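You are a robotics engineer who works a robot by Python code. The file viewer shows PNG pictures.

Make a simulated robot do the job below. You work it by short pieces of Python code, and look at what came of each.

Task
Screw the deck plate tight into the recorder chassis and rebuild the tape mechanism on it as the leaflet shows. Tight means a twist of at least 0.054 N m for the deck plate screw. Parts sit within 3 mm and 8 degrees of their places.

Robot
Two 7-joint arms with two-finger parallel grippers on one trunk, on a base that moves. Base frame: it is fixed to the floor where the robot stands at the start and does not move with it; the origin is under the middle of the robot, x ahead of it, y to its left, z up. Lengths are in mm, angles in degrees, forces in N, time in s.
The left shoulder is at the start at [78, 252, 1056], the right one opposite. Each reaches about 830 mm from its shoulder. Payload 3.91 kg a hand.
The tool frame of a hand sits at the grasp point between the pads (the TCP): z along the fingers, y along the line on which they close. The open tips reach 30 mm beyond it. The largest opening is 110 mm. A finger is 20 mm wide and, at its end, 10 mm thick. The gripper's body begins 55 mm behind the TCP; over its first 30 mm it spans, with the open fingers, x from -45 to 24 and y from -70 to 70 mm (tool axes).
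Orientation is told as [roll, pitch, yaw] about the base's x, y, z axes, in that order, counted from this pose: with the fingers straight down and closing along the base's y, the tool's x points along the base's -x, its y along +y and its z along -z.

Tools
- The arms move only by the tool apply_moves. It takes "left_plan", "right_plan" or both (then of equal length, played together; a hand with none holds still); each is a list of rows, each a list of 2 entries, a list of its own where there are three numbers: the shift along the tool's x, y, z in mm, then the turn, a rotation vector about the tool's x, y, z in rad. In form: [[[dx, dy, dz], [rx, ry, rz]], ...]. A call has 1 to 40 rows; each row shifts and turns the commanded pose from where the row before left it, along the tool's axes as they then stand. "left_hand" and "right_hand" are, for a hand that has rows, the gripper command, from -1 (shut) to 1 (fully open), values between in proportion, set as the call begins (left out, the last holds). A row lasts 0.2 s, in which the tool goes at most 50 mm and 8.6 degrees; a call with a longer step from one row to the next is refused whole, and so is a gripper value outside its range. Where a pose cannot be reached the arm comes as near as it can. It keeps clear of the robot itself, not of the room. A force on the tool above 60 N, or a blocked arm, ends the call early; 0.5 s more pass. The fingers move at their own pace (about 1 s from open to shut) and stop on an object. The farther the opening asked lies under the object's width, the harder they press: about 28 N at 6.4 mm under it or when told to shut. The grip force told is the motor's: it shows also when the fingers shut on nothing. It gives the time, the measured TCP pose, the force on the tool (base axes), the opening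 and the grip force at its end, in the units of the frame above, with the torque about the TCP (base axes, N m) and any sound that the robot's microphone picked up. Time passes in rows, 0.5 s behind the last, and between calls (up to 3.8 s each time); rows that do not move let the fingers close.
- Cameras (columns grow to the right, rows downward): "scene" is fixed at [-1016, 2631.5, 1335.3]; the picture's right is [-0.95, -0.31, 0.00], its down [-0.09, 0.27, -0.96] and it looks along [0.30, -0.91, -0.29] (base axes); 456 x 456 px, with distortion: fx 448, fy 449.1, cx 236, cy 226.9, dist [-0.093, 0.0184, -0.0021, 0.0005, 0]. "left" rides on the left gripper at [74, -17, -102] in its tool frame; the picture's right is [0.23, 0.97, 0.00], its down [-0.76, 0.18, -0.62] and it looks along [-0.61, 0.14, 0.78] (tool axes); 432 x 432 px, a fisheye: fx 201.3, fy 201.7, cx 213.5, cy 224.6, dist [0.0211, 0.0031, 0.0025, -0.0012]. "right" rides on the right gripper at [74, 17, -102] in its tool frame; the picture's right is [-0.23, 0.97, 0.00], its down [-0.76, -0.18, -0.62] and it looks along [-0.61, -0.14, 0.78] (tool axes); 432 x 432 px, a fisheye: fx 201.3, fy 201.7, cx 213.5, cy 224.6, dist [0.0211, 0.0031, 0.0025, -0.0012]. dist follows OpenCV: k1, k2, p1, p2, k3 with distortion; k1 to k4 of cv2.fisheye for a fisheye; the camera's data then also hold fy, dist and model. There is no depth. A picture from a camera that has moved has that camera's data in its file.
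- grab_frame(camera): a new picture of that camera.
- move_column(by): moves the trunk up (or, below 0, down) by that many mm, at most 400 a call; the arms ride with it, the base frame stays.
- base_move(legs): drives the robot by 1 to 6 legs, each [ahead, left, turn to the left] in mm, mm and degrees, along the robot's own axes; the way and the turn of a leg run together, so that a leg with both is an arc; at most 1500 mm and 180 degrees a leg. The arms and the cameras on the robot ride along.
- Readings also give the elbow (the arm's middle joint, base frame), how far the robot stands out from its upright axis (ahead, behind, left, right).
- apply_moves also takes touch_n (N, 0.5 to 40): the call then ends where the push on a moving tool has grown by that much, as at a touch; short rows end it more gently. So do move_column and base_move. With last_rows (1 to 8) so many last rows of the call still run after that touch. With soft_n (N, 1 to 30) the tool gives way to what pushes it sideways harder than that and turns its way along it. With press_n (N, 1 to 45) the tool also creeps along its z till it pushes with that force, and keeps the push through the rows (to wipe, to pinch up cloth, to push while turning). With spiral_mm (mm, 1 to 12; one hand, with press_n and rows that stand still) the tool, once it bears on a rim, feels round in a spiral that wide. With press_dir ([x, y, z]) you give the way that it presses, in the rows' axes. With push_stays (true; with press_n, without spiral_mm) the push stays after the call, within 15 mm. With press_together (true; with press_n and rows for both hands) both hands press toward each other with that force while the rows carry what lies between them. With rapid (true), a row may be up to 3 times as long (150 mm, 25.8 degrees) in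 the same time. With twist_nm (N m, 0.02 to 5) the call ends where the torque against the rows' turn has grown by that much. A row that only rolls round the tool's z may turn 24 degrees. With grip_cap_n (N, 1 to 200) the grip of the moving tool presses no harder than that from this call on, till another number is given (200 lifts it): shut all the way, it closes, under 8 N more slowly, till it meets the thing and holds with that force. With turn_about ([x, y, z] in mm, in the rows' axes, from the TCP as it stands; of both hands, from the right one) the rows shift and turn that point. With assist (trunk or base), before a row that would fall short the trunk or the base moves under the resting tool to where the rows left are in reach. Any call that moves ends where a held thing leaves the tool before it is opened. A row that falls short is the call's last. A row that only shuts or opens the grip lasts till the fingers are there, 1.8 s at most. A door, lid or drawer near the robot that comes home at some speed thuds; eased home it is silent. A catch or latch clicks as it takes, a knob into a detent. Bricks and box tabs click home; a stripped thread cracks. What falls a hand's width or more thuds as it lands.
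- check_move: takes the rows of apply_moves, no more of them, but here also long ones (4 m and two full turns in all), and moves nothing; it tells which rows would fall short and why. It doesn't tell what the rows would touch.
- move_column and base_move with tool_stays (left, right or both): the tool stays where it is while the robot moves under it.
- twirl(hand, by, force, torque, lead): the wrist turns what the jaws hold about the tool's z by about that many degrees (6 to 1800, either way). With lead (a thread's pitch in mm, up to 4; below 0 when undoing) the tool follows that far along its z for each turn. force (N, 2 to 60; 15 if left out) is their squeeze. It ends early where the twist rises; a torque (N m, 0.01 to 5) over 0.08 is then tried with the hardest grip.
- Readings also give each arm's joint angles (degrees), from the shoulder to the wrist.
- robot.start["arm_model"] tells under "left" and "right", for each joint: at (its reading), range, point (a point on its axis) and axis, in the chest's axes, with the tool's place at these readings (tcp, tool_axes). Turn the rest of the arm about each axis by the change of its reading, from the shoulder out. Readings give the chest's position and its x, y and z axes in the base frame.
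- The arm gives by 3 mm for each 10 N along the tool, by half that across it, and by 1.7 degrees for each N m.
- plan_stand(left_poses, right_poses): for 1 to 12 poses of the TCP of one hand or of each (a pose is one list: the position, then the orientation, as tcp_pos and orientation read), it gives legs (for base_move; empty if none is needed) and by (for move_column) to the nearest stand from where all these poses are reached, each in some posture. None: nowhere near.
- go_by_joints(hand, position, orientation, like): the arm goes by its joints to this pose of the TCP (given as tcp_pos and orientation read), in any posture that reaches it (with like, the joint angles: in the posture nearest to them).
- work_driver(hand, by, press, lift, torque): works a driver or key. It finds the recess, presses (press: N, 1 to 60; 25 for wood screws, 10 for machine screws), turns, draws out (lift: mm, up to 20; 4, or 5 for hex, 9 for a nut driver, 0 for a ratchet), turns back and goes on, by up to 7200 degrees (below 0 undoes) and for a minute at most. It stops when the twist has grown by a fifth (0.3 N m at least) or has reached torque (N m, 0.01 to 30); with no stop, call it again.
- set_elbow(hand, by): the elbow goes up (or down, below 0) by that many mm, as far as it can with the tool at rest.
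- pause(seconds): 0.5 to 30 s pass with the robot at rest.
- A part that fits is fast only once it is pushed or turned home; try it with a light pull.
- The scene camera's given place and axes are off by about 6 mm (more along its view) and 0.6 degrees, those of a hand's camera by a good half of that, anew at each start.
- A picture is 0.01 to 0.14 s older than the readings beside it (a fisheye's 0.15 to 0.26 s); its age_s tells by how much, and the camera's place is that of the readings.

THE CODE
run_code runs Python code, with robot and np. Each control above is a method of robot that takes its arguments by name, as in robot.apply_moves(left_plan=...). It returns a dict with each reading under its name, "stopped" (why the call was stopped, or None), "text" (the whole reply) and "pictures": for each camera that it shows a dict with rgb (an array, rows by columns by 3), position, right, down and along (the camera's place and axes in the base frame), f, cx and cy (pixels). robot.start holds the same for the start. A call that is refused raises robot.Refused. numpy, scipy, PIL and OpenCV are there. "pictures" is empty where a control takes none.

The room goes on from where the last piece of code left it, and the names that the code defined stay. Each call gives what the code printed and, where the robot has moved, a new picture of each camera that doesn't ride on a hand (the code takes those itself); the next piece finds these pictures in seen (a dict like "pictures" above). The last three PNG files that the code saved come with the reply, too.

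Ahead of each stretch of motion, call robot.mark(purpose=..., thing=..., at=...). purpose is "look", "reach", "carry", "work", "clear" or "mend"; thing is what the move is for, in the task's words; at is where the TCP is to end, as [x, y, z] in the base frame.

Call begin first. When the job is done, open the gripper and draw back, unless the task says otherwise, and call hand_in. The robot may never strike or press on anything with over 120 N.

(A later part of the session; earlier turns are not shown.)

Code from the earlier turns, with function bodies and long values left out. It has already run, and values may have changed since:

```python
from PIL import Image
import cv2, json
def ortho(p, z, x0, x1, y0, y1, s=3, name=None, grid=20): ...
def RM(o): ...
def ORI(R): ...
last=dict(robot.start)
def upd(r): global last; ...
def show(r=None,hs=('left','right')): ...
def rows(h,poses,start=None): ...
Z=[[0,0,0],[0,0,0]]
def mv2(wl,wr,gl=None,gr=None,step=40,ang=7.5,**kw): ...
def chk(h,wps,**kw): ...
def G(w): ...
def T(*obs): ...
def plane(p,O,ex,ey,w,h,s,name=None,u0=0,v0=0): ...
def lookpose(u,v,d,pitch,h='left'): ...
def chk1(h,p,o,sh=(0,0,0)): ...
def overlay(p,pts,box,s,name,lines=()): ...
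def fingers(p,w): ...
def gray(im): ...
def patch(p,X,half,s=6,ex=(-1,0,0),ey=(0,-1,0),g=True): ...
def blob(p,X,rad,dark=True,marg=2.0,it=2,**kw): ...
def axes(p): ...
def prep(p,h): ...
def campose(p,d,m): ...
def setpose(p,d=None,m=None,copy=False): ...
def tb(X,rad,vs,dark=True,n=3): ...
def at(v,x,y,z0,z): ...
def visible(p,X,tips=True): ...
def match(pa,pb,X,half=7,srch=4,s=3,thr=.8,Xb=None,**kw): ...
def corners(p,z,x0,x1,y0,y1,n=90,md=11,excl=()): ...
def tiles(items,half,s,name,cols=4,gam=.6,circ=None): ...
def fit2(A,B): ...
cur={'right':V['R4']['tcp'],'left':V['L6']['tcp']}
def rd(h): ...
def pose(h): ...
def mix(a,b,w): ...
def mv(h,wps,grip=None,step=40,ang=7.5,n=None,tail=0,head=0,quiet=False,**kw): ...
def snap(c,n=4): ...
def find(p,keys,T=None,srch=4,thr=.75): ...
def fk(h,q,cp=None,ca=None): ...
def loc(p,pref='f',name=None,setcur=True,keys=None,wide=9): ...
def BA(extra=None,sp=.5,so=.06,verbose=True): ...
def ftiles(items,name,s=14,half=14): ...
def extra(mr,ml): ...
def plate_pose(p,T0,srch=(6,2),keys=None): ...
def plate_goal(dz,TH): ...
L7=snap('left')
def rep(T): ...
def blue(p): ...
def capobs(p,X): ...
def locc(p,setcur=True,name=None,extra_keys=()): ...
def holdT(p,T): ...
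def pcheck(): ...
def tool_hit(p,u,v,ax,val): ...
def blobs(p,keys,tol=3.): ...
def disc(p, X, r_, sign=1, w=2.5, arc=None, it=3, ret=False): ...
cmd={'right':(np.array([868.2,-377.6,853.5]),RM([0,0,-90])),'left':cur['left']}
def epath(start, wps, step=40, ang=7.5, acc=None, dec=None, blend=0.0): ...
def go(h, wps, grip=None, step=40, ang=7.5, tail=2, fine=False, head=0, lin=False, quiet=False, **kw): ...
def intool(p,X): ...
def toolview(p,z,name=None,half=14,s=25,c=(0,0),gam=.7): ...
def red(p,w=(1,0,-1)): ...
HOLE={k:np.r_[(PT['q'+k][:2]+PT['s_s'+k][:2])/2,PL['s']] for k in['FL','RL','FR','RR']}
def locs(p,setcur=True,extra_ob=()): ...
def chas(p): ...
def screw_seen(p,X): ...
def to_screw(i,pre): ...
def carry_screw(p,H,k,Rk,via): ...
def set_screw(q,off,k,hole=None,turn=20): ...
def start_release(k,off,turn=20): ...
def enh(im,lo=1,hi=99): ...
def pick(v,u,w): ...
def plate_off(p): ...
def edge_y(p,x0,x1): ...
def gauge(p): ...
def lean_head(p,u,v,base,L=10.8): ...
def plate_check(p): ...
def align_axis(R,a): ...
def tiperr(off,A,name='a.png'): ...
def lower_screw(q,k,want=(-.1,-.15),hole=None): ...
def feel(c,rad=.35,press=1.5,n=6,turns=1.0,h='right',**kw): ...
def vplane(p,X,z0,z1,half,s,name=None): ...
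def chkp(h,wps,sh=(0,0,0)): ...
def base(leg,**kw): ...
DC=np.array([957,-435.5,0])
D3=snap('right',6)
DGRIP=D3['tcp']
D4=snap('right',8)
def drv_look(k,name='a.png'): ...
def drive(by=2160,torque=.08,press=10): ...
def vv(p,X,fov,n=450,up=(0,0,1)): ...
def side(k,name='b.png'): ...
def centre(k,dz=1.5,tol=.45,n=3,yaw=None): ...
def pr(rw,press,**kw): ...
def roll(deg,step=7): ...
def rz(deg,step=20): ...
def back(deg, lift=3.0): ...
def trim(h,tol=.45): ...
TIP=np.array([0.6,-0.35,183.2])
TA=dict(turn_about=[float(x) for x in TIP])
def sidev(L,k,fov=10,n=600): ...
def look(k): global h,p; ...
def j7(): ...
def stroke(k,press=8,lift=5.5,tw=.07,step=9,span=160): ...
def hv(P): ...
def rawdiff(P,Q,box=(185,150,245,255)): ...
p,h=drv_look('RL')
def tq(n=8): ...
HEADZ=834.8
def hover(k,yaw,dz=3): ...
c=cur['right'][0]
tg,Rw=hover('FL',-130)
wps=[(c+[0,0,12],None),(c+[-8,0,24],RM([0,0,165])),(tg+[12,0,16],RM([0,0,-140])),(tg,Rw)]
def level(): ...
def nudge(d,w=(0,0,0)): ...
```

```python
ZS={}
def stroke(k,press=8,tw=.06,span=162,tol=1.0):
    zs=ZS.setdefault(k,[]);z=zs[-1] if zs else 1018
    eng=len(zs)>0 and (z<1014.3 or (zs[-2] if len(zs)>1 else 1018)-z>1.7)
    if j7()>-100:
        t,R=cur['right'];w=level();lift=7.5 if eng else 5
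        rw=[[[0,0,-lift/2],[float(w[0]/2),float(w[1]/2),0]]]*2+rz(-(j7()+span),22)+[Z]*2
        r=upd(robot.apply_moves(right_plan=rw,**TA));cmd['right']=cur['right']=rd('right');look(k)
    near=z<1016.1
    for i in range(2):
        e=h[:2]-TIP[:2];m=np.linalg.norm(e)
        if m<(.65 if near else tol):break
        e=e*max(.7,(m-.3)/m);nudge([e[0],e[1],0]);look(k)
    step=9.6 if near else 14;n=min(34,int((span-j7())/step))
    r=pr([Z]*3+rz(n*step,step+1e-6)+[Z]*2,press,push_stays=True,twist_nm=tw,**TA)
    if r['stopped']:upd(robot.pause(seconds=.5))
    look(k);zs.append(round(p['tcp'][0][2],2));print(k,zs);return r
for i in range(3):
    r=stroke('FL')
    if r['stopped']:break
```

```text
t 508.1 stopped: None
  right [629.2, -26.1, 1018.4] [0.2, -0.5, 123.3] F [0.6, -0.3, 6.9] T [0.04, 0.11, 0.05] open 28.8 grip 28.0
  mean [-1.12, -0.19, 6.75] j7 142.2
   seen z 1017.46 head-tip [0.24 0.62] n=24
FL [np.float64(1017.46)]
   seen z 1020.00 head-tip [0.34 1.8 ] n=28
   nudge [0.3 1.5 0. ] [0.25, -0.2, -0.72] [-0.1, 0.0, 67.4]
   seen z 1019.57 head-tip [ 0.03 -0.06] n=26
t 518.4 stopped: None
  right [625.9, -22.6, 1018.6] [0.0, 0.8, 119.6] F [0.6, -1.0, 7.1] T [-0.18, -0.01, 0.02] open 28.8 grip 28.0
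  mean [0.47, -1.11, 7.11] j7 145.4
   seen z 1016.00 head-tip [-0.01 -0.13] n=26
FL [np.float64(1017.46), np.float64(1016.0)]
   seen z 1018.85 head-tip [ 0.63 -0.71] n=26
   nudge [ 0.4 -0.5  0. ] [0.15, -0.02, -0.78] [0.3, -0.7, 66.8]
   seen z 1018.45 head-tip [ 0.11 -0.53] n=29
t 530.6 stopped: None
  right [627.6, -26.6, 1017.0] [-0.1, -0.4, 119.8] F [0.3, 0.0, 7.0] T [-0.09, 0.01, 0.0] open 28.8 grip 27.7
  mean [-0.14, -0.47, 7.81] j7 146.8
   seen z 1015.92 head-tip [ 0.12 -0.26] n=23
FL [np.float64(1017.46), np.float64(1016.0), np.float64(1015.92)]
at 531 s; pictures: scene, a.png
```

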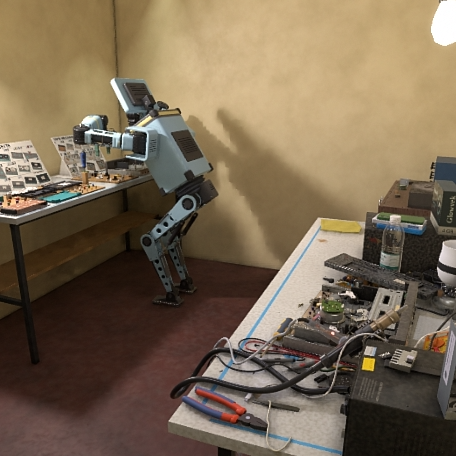

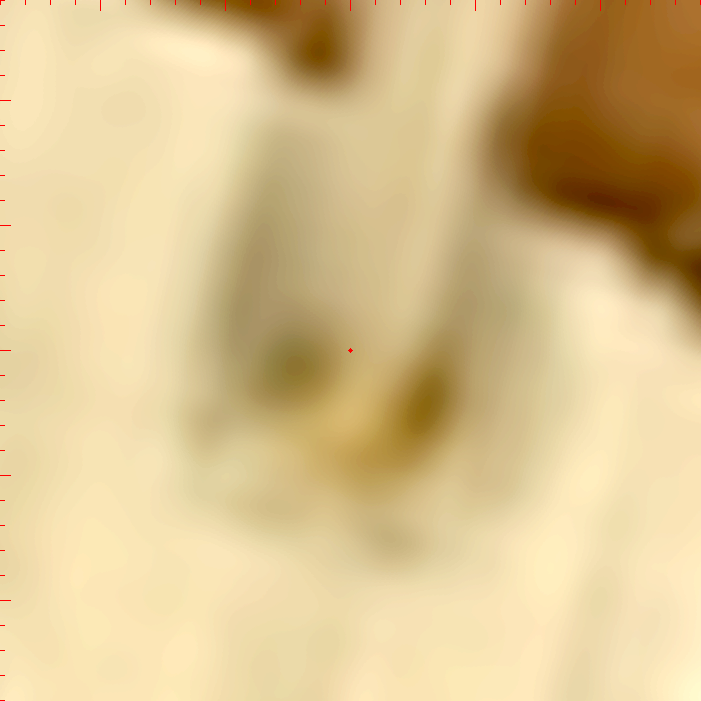

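```python
for i in range(3):
    r=stroke('FL')
    if r['stopped']:break
```

```text
seen z 1018.55 head-tip [ 0.09 -0.22] n=28
t 542.2 stopped: None
  right [626.1, -26.0, 1016.2] [0.0, 0.0, 121.7] F [-1.1, 0.3, 8.1] T [-0.06, 0.06, 0.0] open 28.8 grip 27.7
  mean [-0.03, -0.17, 7.82] j7 144.3
   seen z 1015.36 head-tip [-0.23 -0.51] n=25
FL [np.float64(1017.46), np.float64(1016.0), np.float64(1015.92), np.float64(1015.36)]
   seen z 1017.20 head-tip [-0.3  -0.63] n=30
   nudge [-0.2 -0.4  0. ] [-0.37, 0.18, -0.91] [0.2, -0.2, 67.7]
   seen z 1017.49 head-tip [-0.06 -0.76] n=28
   nudge [-0.  -0.5  0. ] [0.18, 0.24, -0.83] [0.2, -0.2, 67.7]
   seen z 1017.17 head-tip [-0.22  0.66] n=28
t 556.1 stopped: None
  right [627.1, -27.6, 1015.8] [-0.7, -0.5, 120.9] F [-0.5, 0.4, 5.8] T [0.07, 0.02, 0.02] open 28.8 grip 27.8
  mean [0.35, 0.55, 6.95] j7 145.4
   seen z 1014.86 head-tip [-0.    0.73] n=23
FL [np.float64(1017.46), np.float64(1016.0), np.float64(1015.92), np.float64(1015.36), np.float64(1014.86)]
   seen z 1016.71 head-tip [0.33 1.22] n=26
   nudge [0.2 0.9 0. ] [-0.09, 0.05, -0.37] [0.0, 0.4, 67.9]
   seen z 1017.08 head-tip [ 0.08 -0.78] n=27
   nudge [ 0.1 -0.5  0. ] [-0.08, 0.22, -0.55] [0.0, 0.4, 67.9]
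   seen z 1016.85 head-tip [ 0.04 -0.8 ] n=28
t 569.5 stopped: stopped in row 28 (right hand): the torque grew by the amount asked; the commanded pose is now the measured one
  right [628.0, -25.7, 1014.7] [0.0, -0.4, -151.2] F [0.0, 0.2, -0.8] T [0.0, -0.01, -0.01] open 28.8 grip 27.7
  mean None j7 61.8
   seen z 1013.33 head-tip [ 0.49 -0.22] n=24
FL [np.float64(1017.46), np.float64(1016.0), np.float64(1015.92), np.float64(1015.36), np.float64(1014.86), np.float64(1013.33)]
at 570 s; pictures: scene, a.png
```

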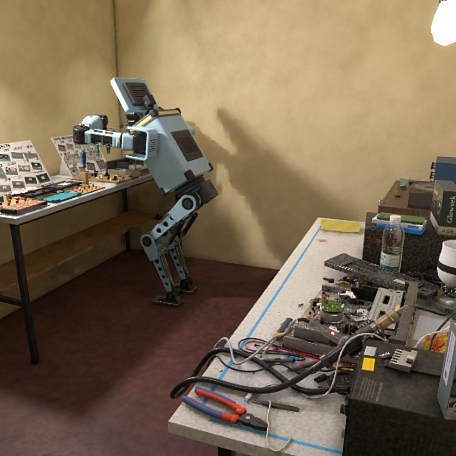

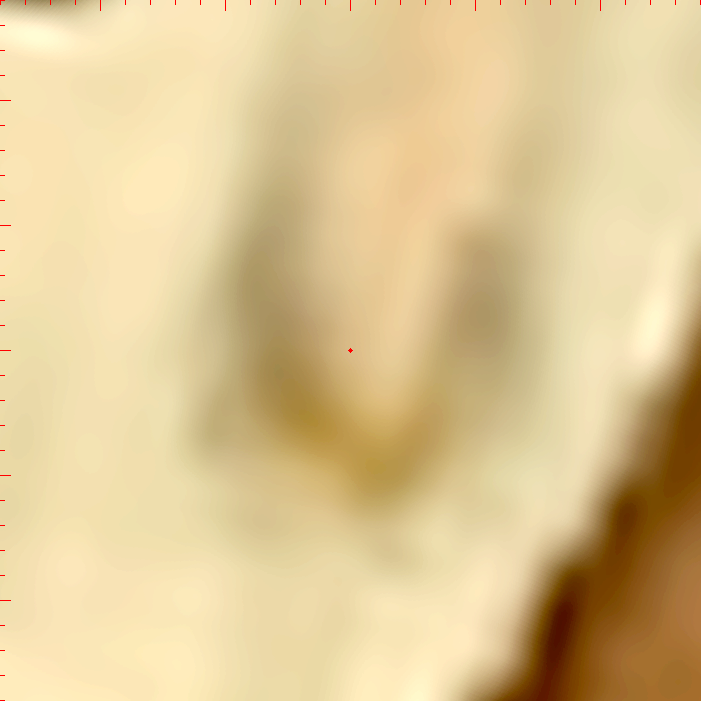

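```python
def final(k,tw=.085):
    y0=last['right_orientation'][2];n=min(34,int(166-j7()))
    r=pr([Z]*4+rz(n,1.0)+[Z]*2,10,twist_nm=tw,**TA);print('turned',round((y0-r['right_orientation'][2]+180)%360-180,1))
    upd(robot.pause(seconds=.5));look(k);return r
r=final('FL')
```

```text
t 572.5 stopped: stopped in row 8 (right hand): the torque grew by the amount asked; the commanded pose is now the measured one
  right [628.8, -26.1, 1013.2] [-0.1, -0.2, -154.5] F [-0.5, 0.3, 0.2] T [0.02, -0.01, 0.03] open 28.8 grip 28.5
  mean None j7 65.1
turned 3.2
   seen z 1012.41 head-tip [ 0.25 -0.12] n=31
at 573 s; pictures: scene, a.png
```

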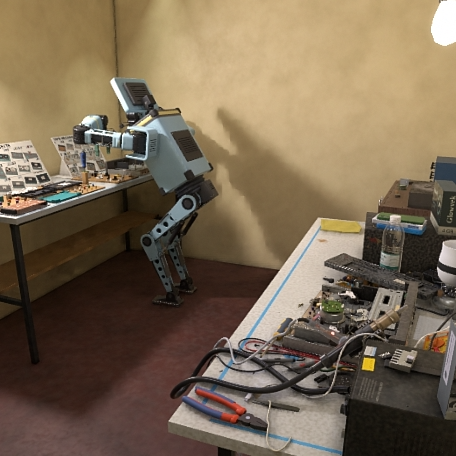

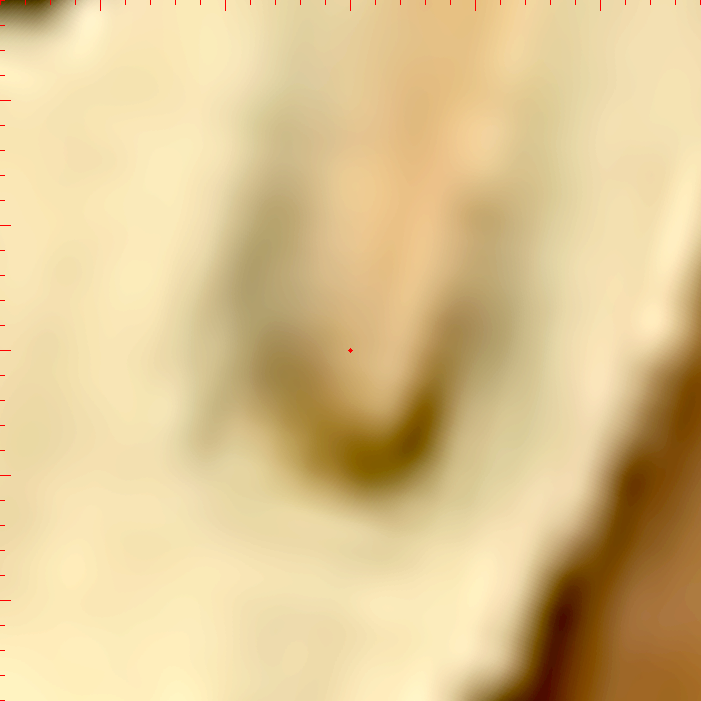

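```python
cmd['right']=cur['right']=rd('right');c=cur['right'][0]
tg,Rw=hover('FR',-20,dz=5)
robot.mark(purpose='reach',thing='deck plate screw (front right)',at=list(tg))
wps=[(c+[0,0,14],None),(np.r_[c[0]-3,c[1]-12,1058],RM([0,0,-135])),(np.r_[618,-150,1064],RM([0,0,-90])),(np.r_[tg[0],tg[1]+8,1052],RM([0,0,-45])),(tg,Rw)]
chkp('right',wps)
go('right',wps,step=28,ang=8,tail=0)
r=upd(robot.apply_moves(right_plan=rz(-(j7()+160),15)+[Z]*2,**TA));cmd['right']=cur['right']=rd('right');show(r,('right',));print(j7(),r['right_elbow'])
look('FR')
```

```text
(0, 0, 0) 7 every row is in reach
t 577.6 right [624.4, -266.8, 1024.2] [0.0, -0.1, -20.1] err [ 0.2 -1.   1.2] F [0.0, 1.1, -0.5] T [-0.02, 0.01, -0.02] open 28.8 grip 28.5 elb [429.2, -469.5, 1084.3]
t 578.8 stopped: None
  right [622.6, -265.0, 1021.9] [0.0, -0.3, 32.1] F [-0.5, 0.0, -0.3] T [0.01, -0.02, 0.01] open 28.8 grip 28.2
-159.7 [431.1, -468.7, 1080.3]
   seen z 1021.76 head-tip [ 0.54 -0.21] n=24
at 579 s; pictures: scene, a.png
```

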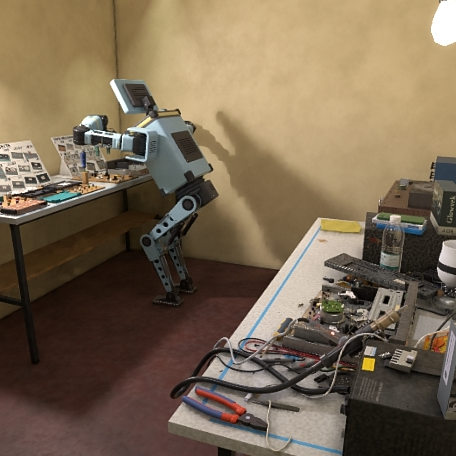

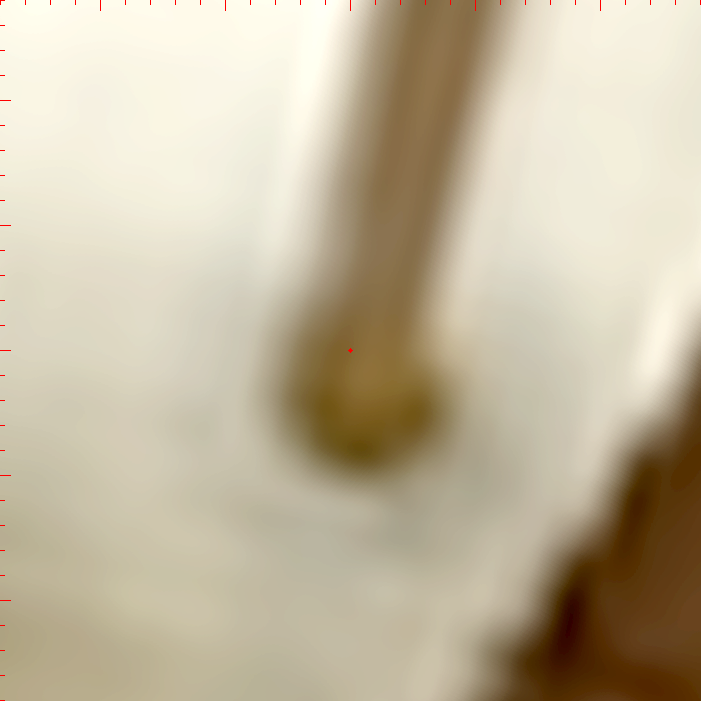

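```python
def stroke(k,press=8,tw=.06,span=162,tol=1.1):
    zs=ZS.setdefault(k,[]);z=zs[-1] if zs else 1018
    eng=len(zs)>0 and (z<1014.2 or (zs[-2] if len(zs)>1 else 1018)-z>1.9)
    if j7()>-100:
        t,R=cur['right'];w=level();lift=7.5 if eng else 4.6
        rw=[[[0,0,-lift/2],[float(w[0]/2),float(w[1]/2),0]]]*2+rz(-(j7()+span),22)+[Z]*2
        r=upd(robot.apply_moves(right_plan=rw,**TA));cmd['right']=cur['right']=rd('right');look(k)
    near=z<1015.8
    for i in range(2):
        e=h[:2]-TIP[:2];m=np.linalg.norm(e)
        if m<(.85 if near else tol)+.3*i:break
        e=e*max(.55,(m-.55)/m);nudge([e[0],e[1],0]);look(k)
    step=9.6 if near else 15;n=min(34,int((span-j7())/step))
    r=pr([Z]*3+rz(n*step,step+1e-6)+[Z]*2,press,push_stays=True,twist_nm=tw,**TA)
    if r['stopped']:upd(robot.pause(seconds=.5))
    look(k);zs.append(round(float(p['tcp'][0][2]),2));print(k,zs);return r
robot.mark(purpose='work',thing='deck plate screw (front right)',at=list(cur['right'][0]-[0,0,9]))
for i in range(6):
    r=stroke('FR')
    if r['stopped'] or np.linalg.norm(h[:2]-TIP[:2])>2 or ZS['FR'][-1]<1014:break
```

```text
t 584.3 stopped: None
  right [623.6, -263.6, 1017.8] [0.0, 0.5, 77.2] F [-1.1, 0.9, 8.1] T [-0.03, 0.1, -0.01] open 28.8 grip 27.9
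  mean [-0.69, -0.47, 6.79] j7 156.2
   seen z 1016.95 head-tip [-0.07 -0.42] n=18
FR [1016.95]
   seen z 1019.05 head-tip [0.31 0.2 ] n=26
t 593.5 stopped: None
  right [623.3, -266.7, 1017.5] [-0.1, -0.6, 80.4] F [0.0, 0.1, 7.1] T [-0.02, -0.08, 0.03] open 28.8 grip 27.6
  mean [0.16, -0.12, 7.89] j7 152.4
   seen z 1016.25 head-tip [-0.17  0.21] n=9
FR [1016.95, 1016.25]
   seen z 1018.77 head-tip [ 0.67 -0.25] n=21
t 603.1 stopped: None
  right [623.5, -264.3, 1015.7] [0.1, 0.2, 79.7] F [0.6, -0.1, 7.4] T [-0.03, 0.0, 0.02] open 28.8 grip 28.4
  mean [-0.23, 0.45, 6.8] j7 154.1
   seen z 1015.52 head-tip [ 0.69 -0.62] n=15
FR [1016.95, 1016.25, 1015.52]
   seen z 1017.13 head-tip [ 0.83 -0.14] n=26
t 615.0 stopped: None
  right [622.6, -265.0, 1015.8] [0.0, 0.0, 79.1] F [0.0, -0.1, 4.7] T [-0.02, 0.0, -0.02] open 28.8 grip 27.7
  mean [-0.09, 0.26, 6.92] j7 154.6
   seen z 1015.21 head-tip [ 0.67 -0.35] n=19
FR [1016.95, 1016.25, 1015.52, 1015.21]
   seen z 1017.21 head-tip [ 0.17 -0.7 ] n=19
t 624.7 stopped: stopped in row 26 (right hand): the torque grew by the amount asked; the commanded pose is now the measured one
  right [623.3, -267.0, 1011.8] [-0.4, 0.0, -169.7] F [-0.7, -0.9, -0.8] T [-0.01, -0.04, -0.01] open 28.8 grip 27.9
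  mean None j7 42.8
   seen z 1011.86 head-tip [0.09 0.03] n=23
FR [1016.95, 1016.25, 1015.52, 1015.21, 1011.86]
at 625 s; pictures: scene, a.png
```

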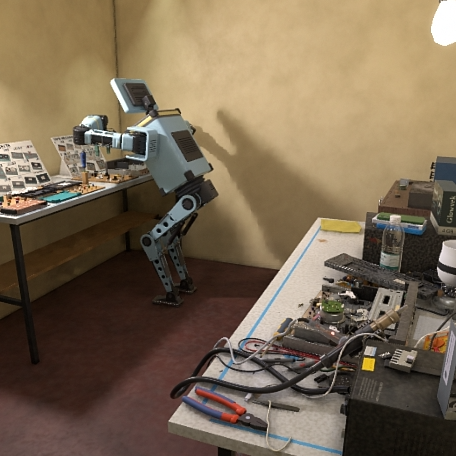

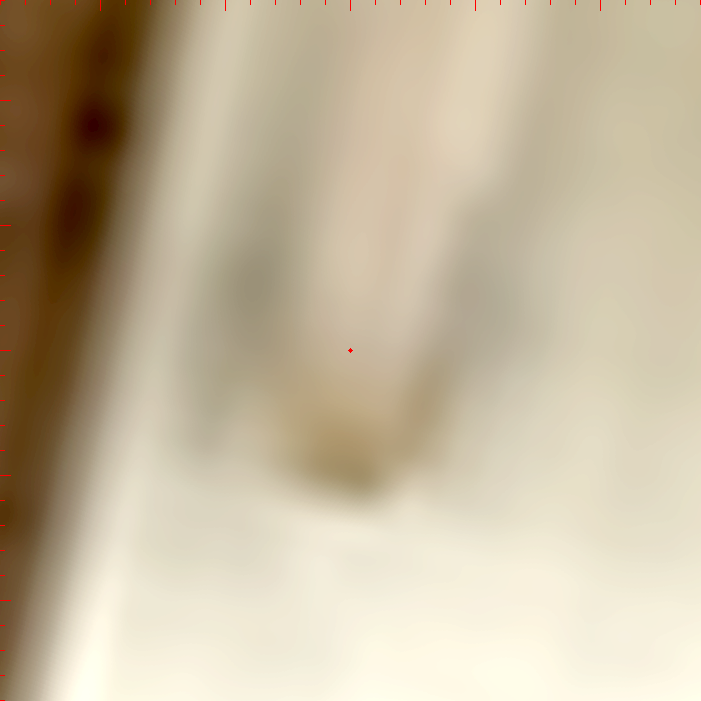

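```python
r=final('FR')
if r['stopped'] and 'torque grew' in r['stopped']:
    cmd['right']=cur['right']=rd('right');c=cur['right'][0];y=last['right_orientation'][2]
    tg,Rw=hover('RR',-90,dz=5)
    robot.mark(purpose='reach',thing='deck plate screw (rear right)',at=list(tg))
    wps=[(c+[0,0,14],None),(np.r_[c[0]+12,-270,1036],RM([0,0,y+20])),(np.r_[tg[0]-14,-271,1036],RM([0,0,-105])),(tg,Rw)]
    chkp('right',wps)
    go('right',wps,step=25,ang=8,tail=0)
    r=upd(robot.apply_moves(right_plan=rz(-(j7()+160),20)+[Z]*2,**TA));cmd['right']=cur['right']=rd('right');show(r,('right',));print(j7(),r['right_elbow'])
    look('RR')
```

```text
t 629.4 stopped: stopped in row 13 (right hand): the torque grew by the amount asked; the commanded pose is now the measured one
  right [621.4, -266.5, 1012.8] [-0.2, 0.2, -177.1] F [-0.2, -0.3, -0.3] T [-0.04, -0.07, 0.03] open 28.8 grip 28.1
  mean None j7 50.3
turned 7.4
   seen z 1012.16 head-tip [0.28 0.01] n=23
(0, 0, 0) 5 every row is in reach
t 633.4 right [755.6, -269.6, 1022.3] [-0.3, -0.1, -90.0] err [ 2.  -0.3 -0.7] F [-0.8, -0.3, -0.6] T [-0.01, -0.01, 0.0] open 28.8 grip 27.9 elb [522.8, -433.6, 1096.1]
t 635.2 stopped: None
  right [754.4, -267.8, 1022.9] [0.0, 0.1, 21.1] F [-0.9, 0.8, -0.8] T [0.0, 0.01, 0.0] open 28.8 grip 28.2
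-159.5 [521.0, -436.1, 1098.7]
   seen z 1021.85 head-tip [1.22 0.92] n=27
at 635 s; pictures: scene, a.png
```

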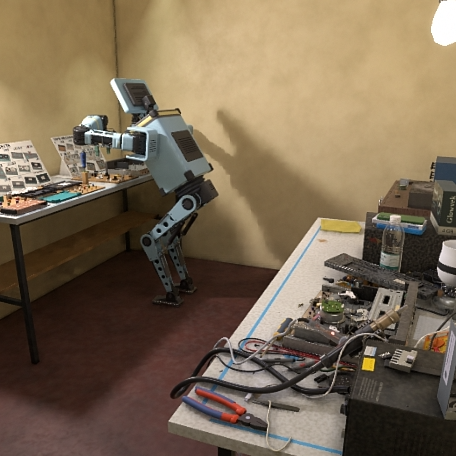

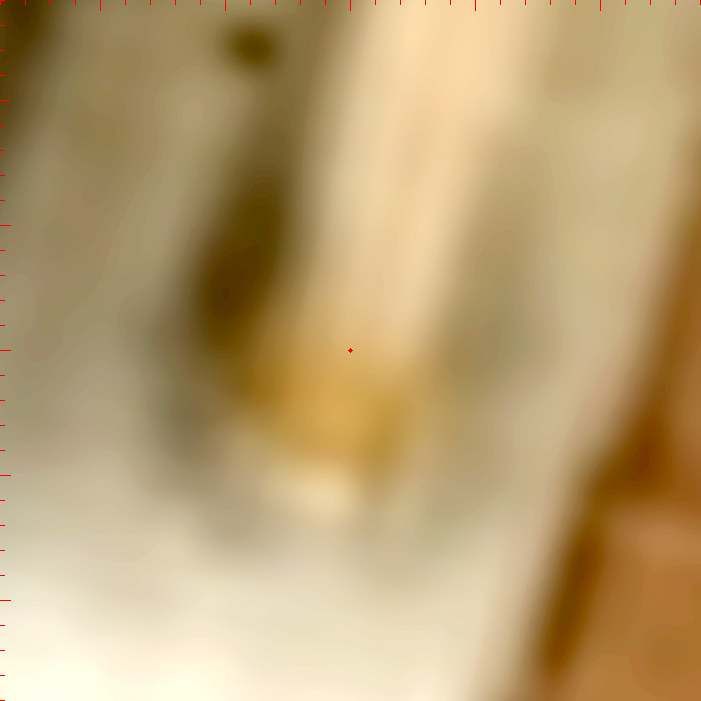

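```python
robot.mark(purpose='work',thing='deck plate screw (rear right)',at=list(cur['right'][0]-[0,0,9]))
for i in range(6):
    r=stroke('RR')
    if r['stopped'] or np.linalg.norm(h[:2]-TIP[:2])>2 or ZS['RR'][-1]<1014:break
```

```text
nudge [0.8 0.6 0. ] [0.25, 0.22, -0.64] [0.0, 0.1, 20.9]
   seen z 1022.17 head-tip [-0.18  0.5 ] n=28
t 641.5 stopped: None
  right [751.4, -269.0, 1017.1] [-0.1, -0.1, 66.4] F [0.0, 0.1, 6.5] T [-0.11, 0.02, -0.01] open 28.8 grip 27.8
  mean [0.02, -0.41, 6.52] j7 155.4
   seen z 1017.03 head-tip [-0.49  0.47] n=23
RR [1017.03]
   seen z 1018.54 head-tip [ 0.26 -0.03] n=29
t 651.1 stopped: None
  right [752.9, -268.1, 1018.0] [0.0, 0.0, 68.6] F [-0.1, -0.6, 6.1] T [-0.06, -0.01, 0.05] open 28.8 grip 27.6
  mean [-0.19, -0.45, 7.21] j7 153.5
   seen z 1016.43 head-tip [ 0.34 -0.42] n=26
RR [1017.03, 1016.43]
   seen z 1017.52 head-tip [0.61 0.06] n=23
t 660.5 stopped: None
  right [752.9, -268.5, 1016.4] [0.3, -0.1, 68.9] F [-0.4, -0.4, 7.8] T [-0.09, 0.07, 0.02] open 28.8 grip 28.2
  mean [-0.04, -0.13, 7.31] j7 152.9
   seen z 1015.70 head-tip [0.02 0.12] n=28
RR [1017.03, 1016.43, 1015.7]
   seen z 1016.72 head-tip [1.19 0.06] n=27
   nudge [0.7 0.  0. ] [-0.05, -0.03, -0.85] [0.2, 0.0, 23.7]
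   seen z 1016.54 head-tip [0.08 0.3 ] n=27
t 673.5 stopped: None
  right [753.7, -269.6, 1014.4] [0.1, -0.1, 66.9] F [-0.1, 0.3, 8.0] T [-0.04, 0.0, 0.02] open 28.8 grip 27.8
  mean [0.23, -0.59, 7.56] j7 155.1
   seen z 1014.77 head-tip [0.54 0.47] n=23
RR [1017.03, 1016.43, 1015.7, 1014.77]
   seen z 1016.37 head-tip [ 0.35 -0.17] n=11
t 689.1 stopped: None
  right [752.5, -268.3, 1013.3] [-0.2, -0.3, 67.4] F [0.1, -0.5, 7.7] T [-0.04, -0.01, 0.02] open 28.8 grip 27.7
  mean [0.41, 0.11, 6.71] j7 154.5
   seen z 1014.97 head-tip [0.5 0.6] n=21
RR [1017.03, 1016.43, 1015.7, 1014.77, 1014.97]
   seen z 1015.38 head-tip [0.45 0.69] n=26
t 697.4 stopped: stopped in row 13 (right hand): the torque grew by the amount asked; the commanded pose is now the measured one
  right [753.2, -268.9, 1012.5] [-0.2, -0.1, -56.9] F [0.3, -0.3, -0.1] T [-0.01, -0.01, 0.02] open 28.8 grip 27.9
  mean None j7 -81.2
   seen z 1012.27 head-tip [ 0.74 -0.37] n=13
RR [1017.03, 1016.43, 1015.7, 1014.77, 1014.97, 1012.27]
at 698 s; pictures: scene, a.png
```

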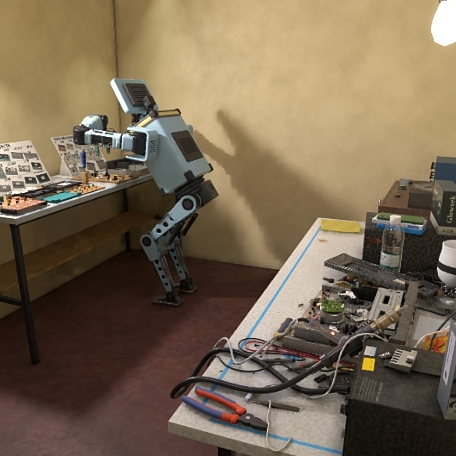

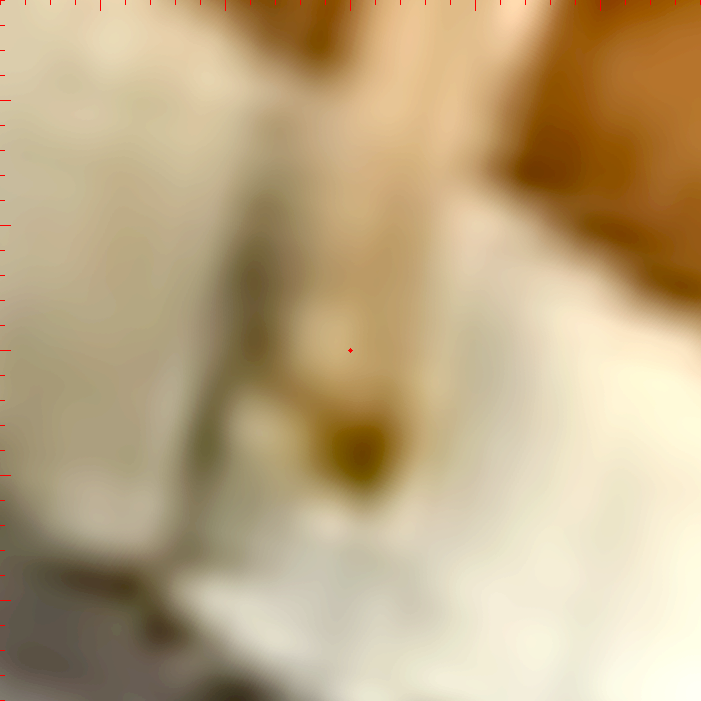

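```python
r=final('RR')
print(DGRIP,DC, D3['tcp'][0],ORI(D3['tcp'][1]),D4['tcp'][0],ORI(D4['tcp'][1]))
print(last['robot x, y, heading'],last['stands out'],last['right_elbow'],last['left_elbow'])
```

```text
t 701.6 stopped: stopped in row 11 (right hand): the torque grew by the amount asked; the commanded pose is now the measured one
  right [753.0, -267.4, 1013.1] [0.1, -0.5, -63.0] F [1.0, -0.1, 0.0] T [0.0, -0.01, 0.05] open 28.8 grip 27.9
  mean None j7 -74.8
turned 6.0
   seen z 1012.49 head-tip [ 0.59 -0.59] n=12
(array([ 957.64269539, -436.34465101,  983.28969387]), array([[ 0.49632354,  0.86813632,  0.00150676],
       [ 0.86813298, -0.49631445, -0.00413575],
       [-0.00284257,  0.00336074, -0.99999031]])) [ 957.  -435.5    0. ] [ 957.64269539 -436.34465101  983.28969387] [   0.1925573    -0.16286753 -119.75719616] [ 957.61763996 -435.50450846 1071.37752313] [ 1.70315974e-01 -5.98565507e-02 -1.19744347e+02]
[287.7, 108.8, -0.1] [527.0, 312.0, 415.0, 617.0] [521.2, -437.1, 1089.2] [678.7, 458.4, 1108.0]
at 702 s; pictures: scene, a.png
```

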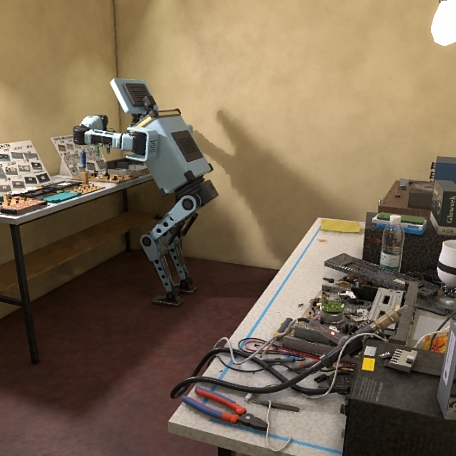

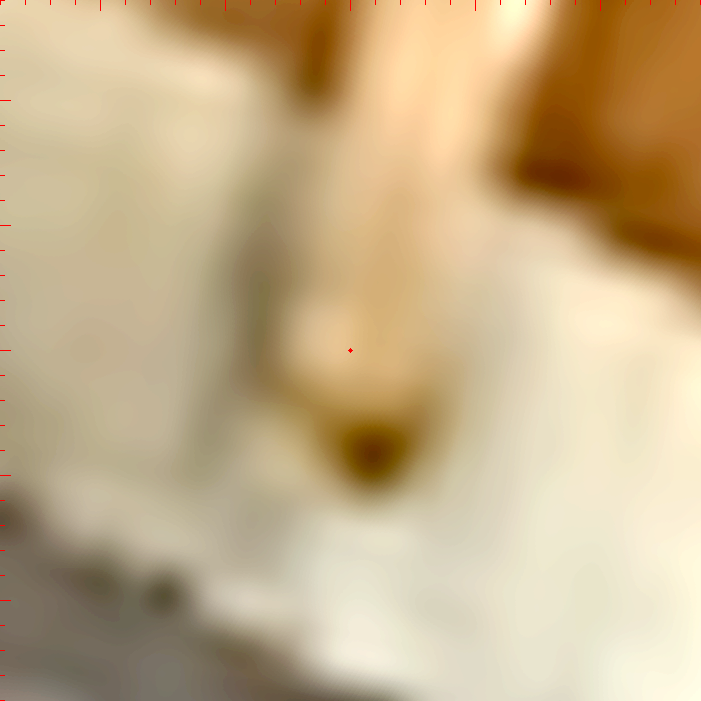

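```python
cmd['right']=cur['right']=rd('right');c=cur['right'][0]
robot.mark(purpose='carry',thing='screwdriver',at=[957,-436,1072])
go('right',[(c+[0,0,16],None),(np.r_[c[0],c[1]-8,1092],RM([0,0,-90]))],step=30,tail=0)
base([67,0,0])
Rw=RM([0,0,-120]);tg=np.r_[DC[:2],875+12]-Rw@np.array([.6,-.35,181.7])
wps=[(np.r_[tg[0]-14,tg[1]+14,1090],Rw),(tg,Rw)]
chkp('right',wps)
go('right',wps,step=35,tail=3)
p=snap('right',8)
print(intool(p,np.r_[DC[:2],875]),intool(D4,np.r_[DC[:2],875]))
Image.fromarray(np.hstack([enh(toolview(P,intool(P,np.r_[DC[:2],875])[2],half=14,s=25)) for P in (D4,p)])).save('a.png')
```

```text
t 704.1 right [754.9, -275.8, 1091.6] [-0.1, 0.0, -89.9] err [ 1.9 -0.3 -0.4] F [-0.1, 0.0, -0.9] T [0.0, 0.0, -0.02] open 28.8 grip 28.2 elb [520.9, -425.1, 1138.6]
base [357.4, 110.7, -0.1] None [818.4, 166.9, 983.9] [821.9, -275.9, 1091.2]
(0, 0, 0) 3 every row is in reach
t 708.3 right [956.9, -435.4, 1068.9] [0.0, -0.1, -120.1] err [-0.1  0.8  0.2] F [-0.03, 0.17, -0.69] T [-0.02, 0.0, -0.02] open 28.8 grip 28.0 elb [681.3, -339.7, 1156.0]
[  0.49594921  -0.35413808 193.44141179] [-9.73612391e-02 -1.12224551e+00  1.96375264e+02]
at 708 s; pictures: scene, a.png
```

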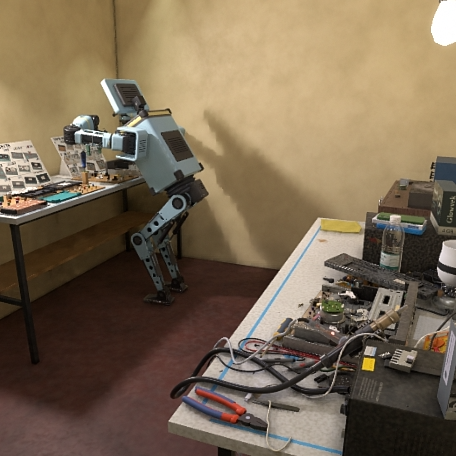

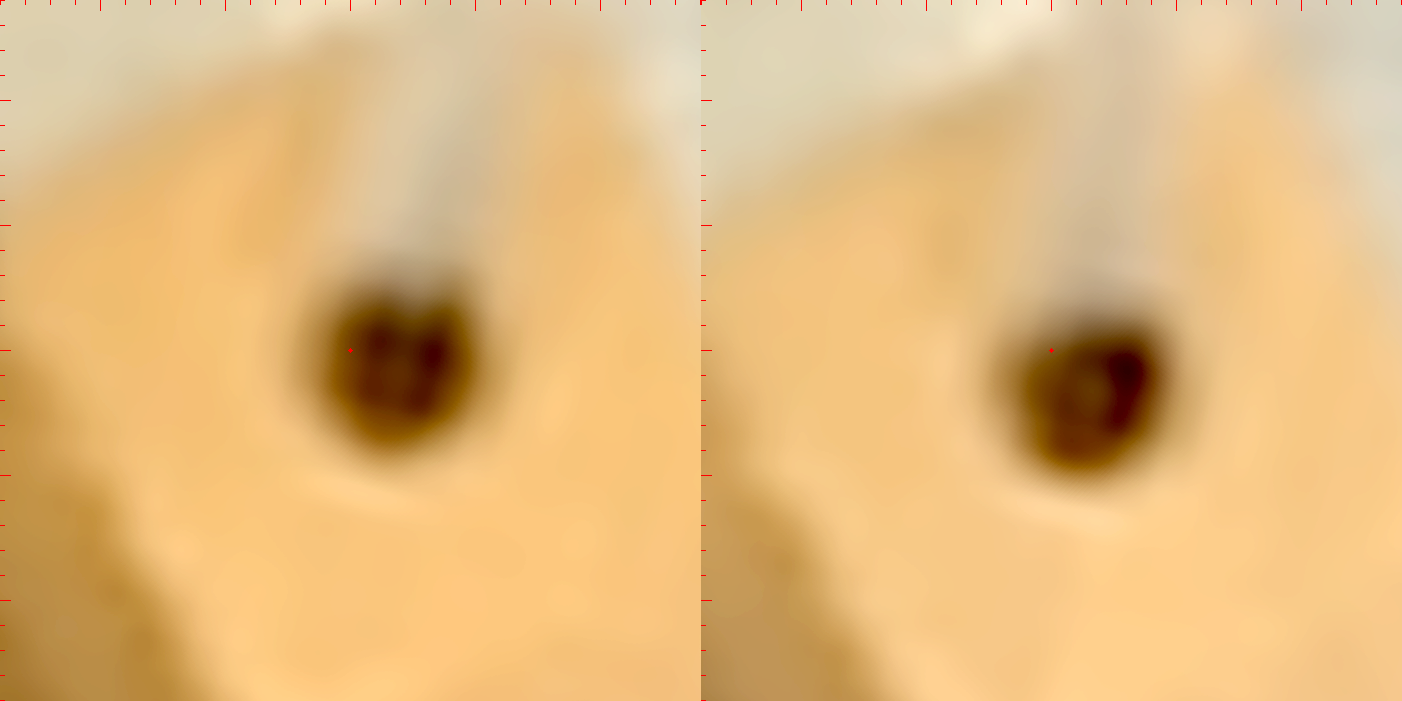

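```python
robot.mark(purpose='carry',thing='screwdriver',at=[957.6,-436.3,983.3])
rw=[[[.3,-.4,3],[0,0,0]]]*2+[[[0,0,4],[0,0,0]]]*5
r=upd(robot.apply_moves(right_plan=rw,touch_n=5));show(r,('right',))
if not r['stopped']:
    z=r['right_tcp_pos'][2];d=z-990
    rw=[[[0,0,d/5],[0,0,0]]]*5
    r=upd(robot.apply_moves(right_plan=rw));show(r,('right',))
    r=upd(robot.apply_moves(right_plan=[[[0,0,1.5],[0,0,0]]]*6,touch_n=3));show(r,('right',))
cmd['right']=cur['right']=rd('right')
```

```text
t 710.2 stopped: None
  right [957.9, -435.4, 1041.8] [0.0, -0.1, -120.1] F [0.5, -0.4, -0.9] T [-0.04, 0.0, -0.01] open 28.8 grip 27.7
t 711.7 stopped: None
  right [957.8, -434.8, 991.9] [0.0, -0.1, -120.1] F [-0.3, 0.0, -0.5] T [-0.03, 0.01, 0.01] open 28.8 grip 28.0
t 713.7 stopped: stopped in row 6 (right hand): the force on the tool changed by as much as was asked; the commanded pose now lies on the row's line, as far along as the tool got
  right [957.8, -436.2, 984.5] [0.0, -0.1, -120.1] F [0.2, -1.1, 1.0] T [-0.01, -0.03, 0.0] open 28.8 grip 27.7
at 714 s; pictures: scene
```

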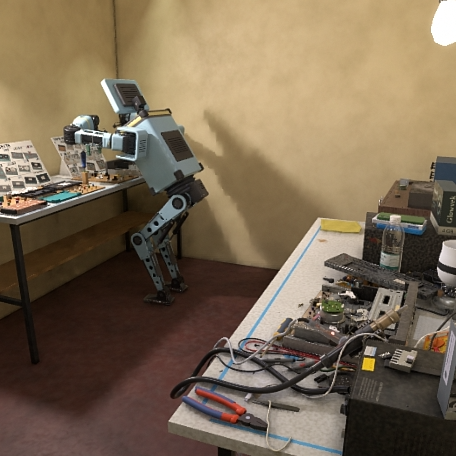

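```python
c=cur['right'][0]
robot.mark(purpose='clear',thing='screwdriver',at=list(c+[0,0,70]))
go('right',[(c+[0,0,70],None)],grip=G(48),head=3,step=35,tail=1)
p=snap('right',4);Image.fromarray(cv2.resize(p['rgb'],None,fx=2,fy=2,interpolation=cv2.INTER_CUBIC)).save('a.png')
L12=snap('left',16)
Image.fromarray(cv2.resize(L12['rgb'],None,fx=2,fy=2,interpolation=cv2.INTER_CUBIC)).save('b.png')
ortho(L7,805,560,900,60,300,4,'c.png')
```

```text
t 716.0 right [954.9, -435.2, 1054.3] [0.0, -0.1, -120.1] err [-2.9  1.  -0.2] F [-0.5, 0.0, 0.2] T [-0.01, -0.03, -0.01] open 47.8 grip 0.0 elb [672.5, -358.1, 1147.1]
at 716 s; pictures: scene, a.png, b.png, c.png
```

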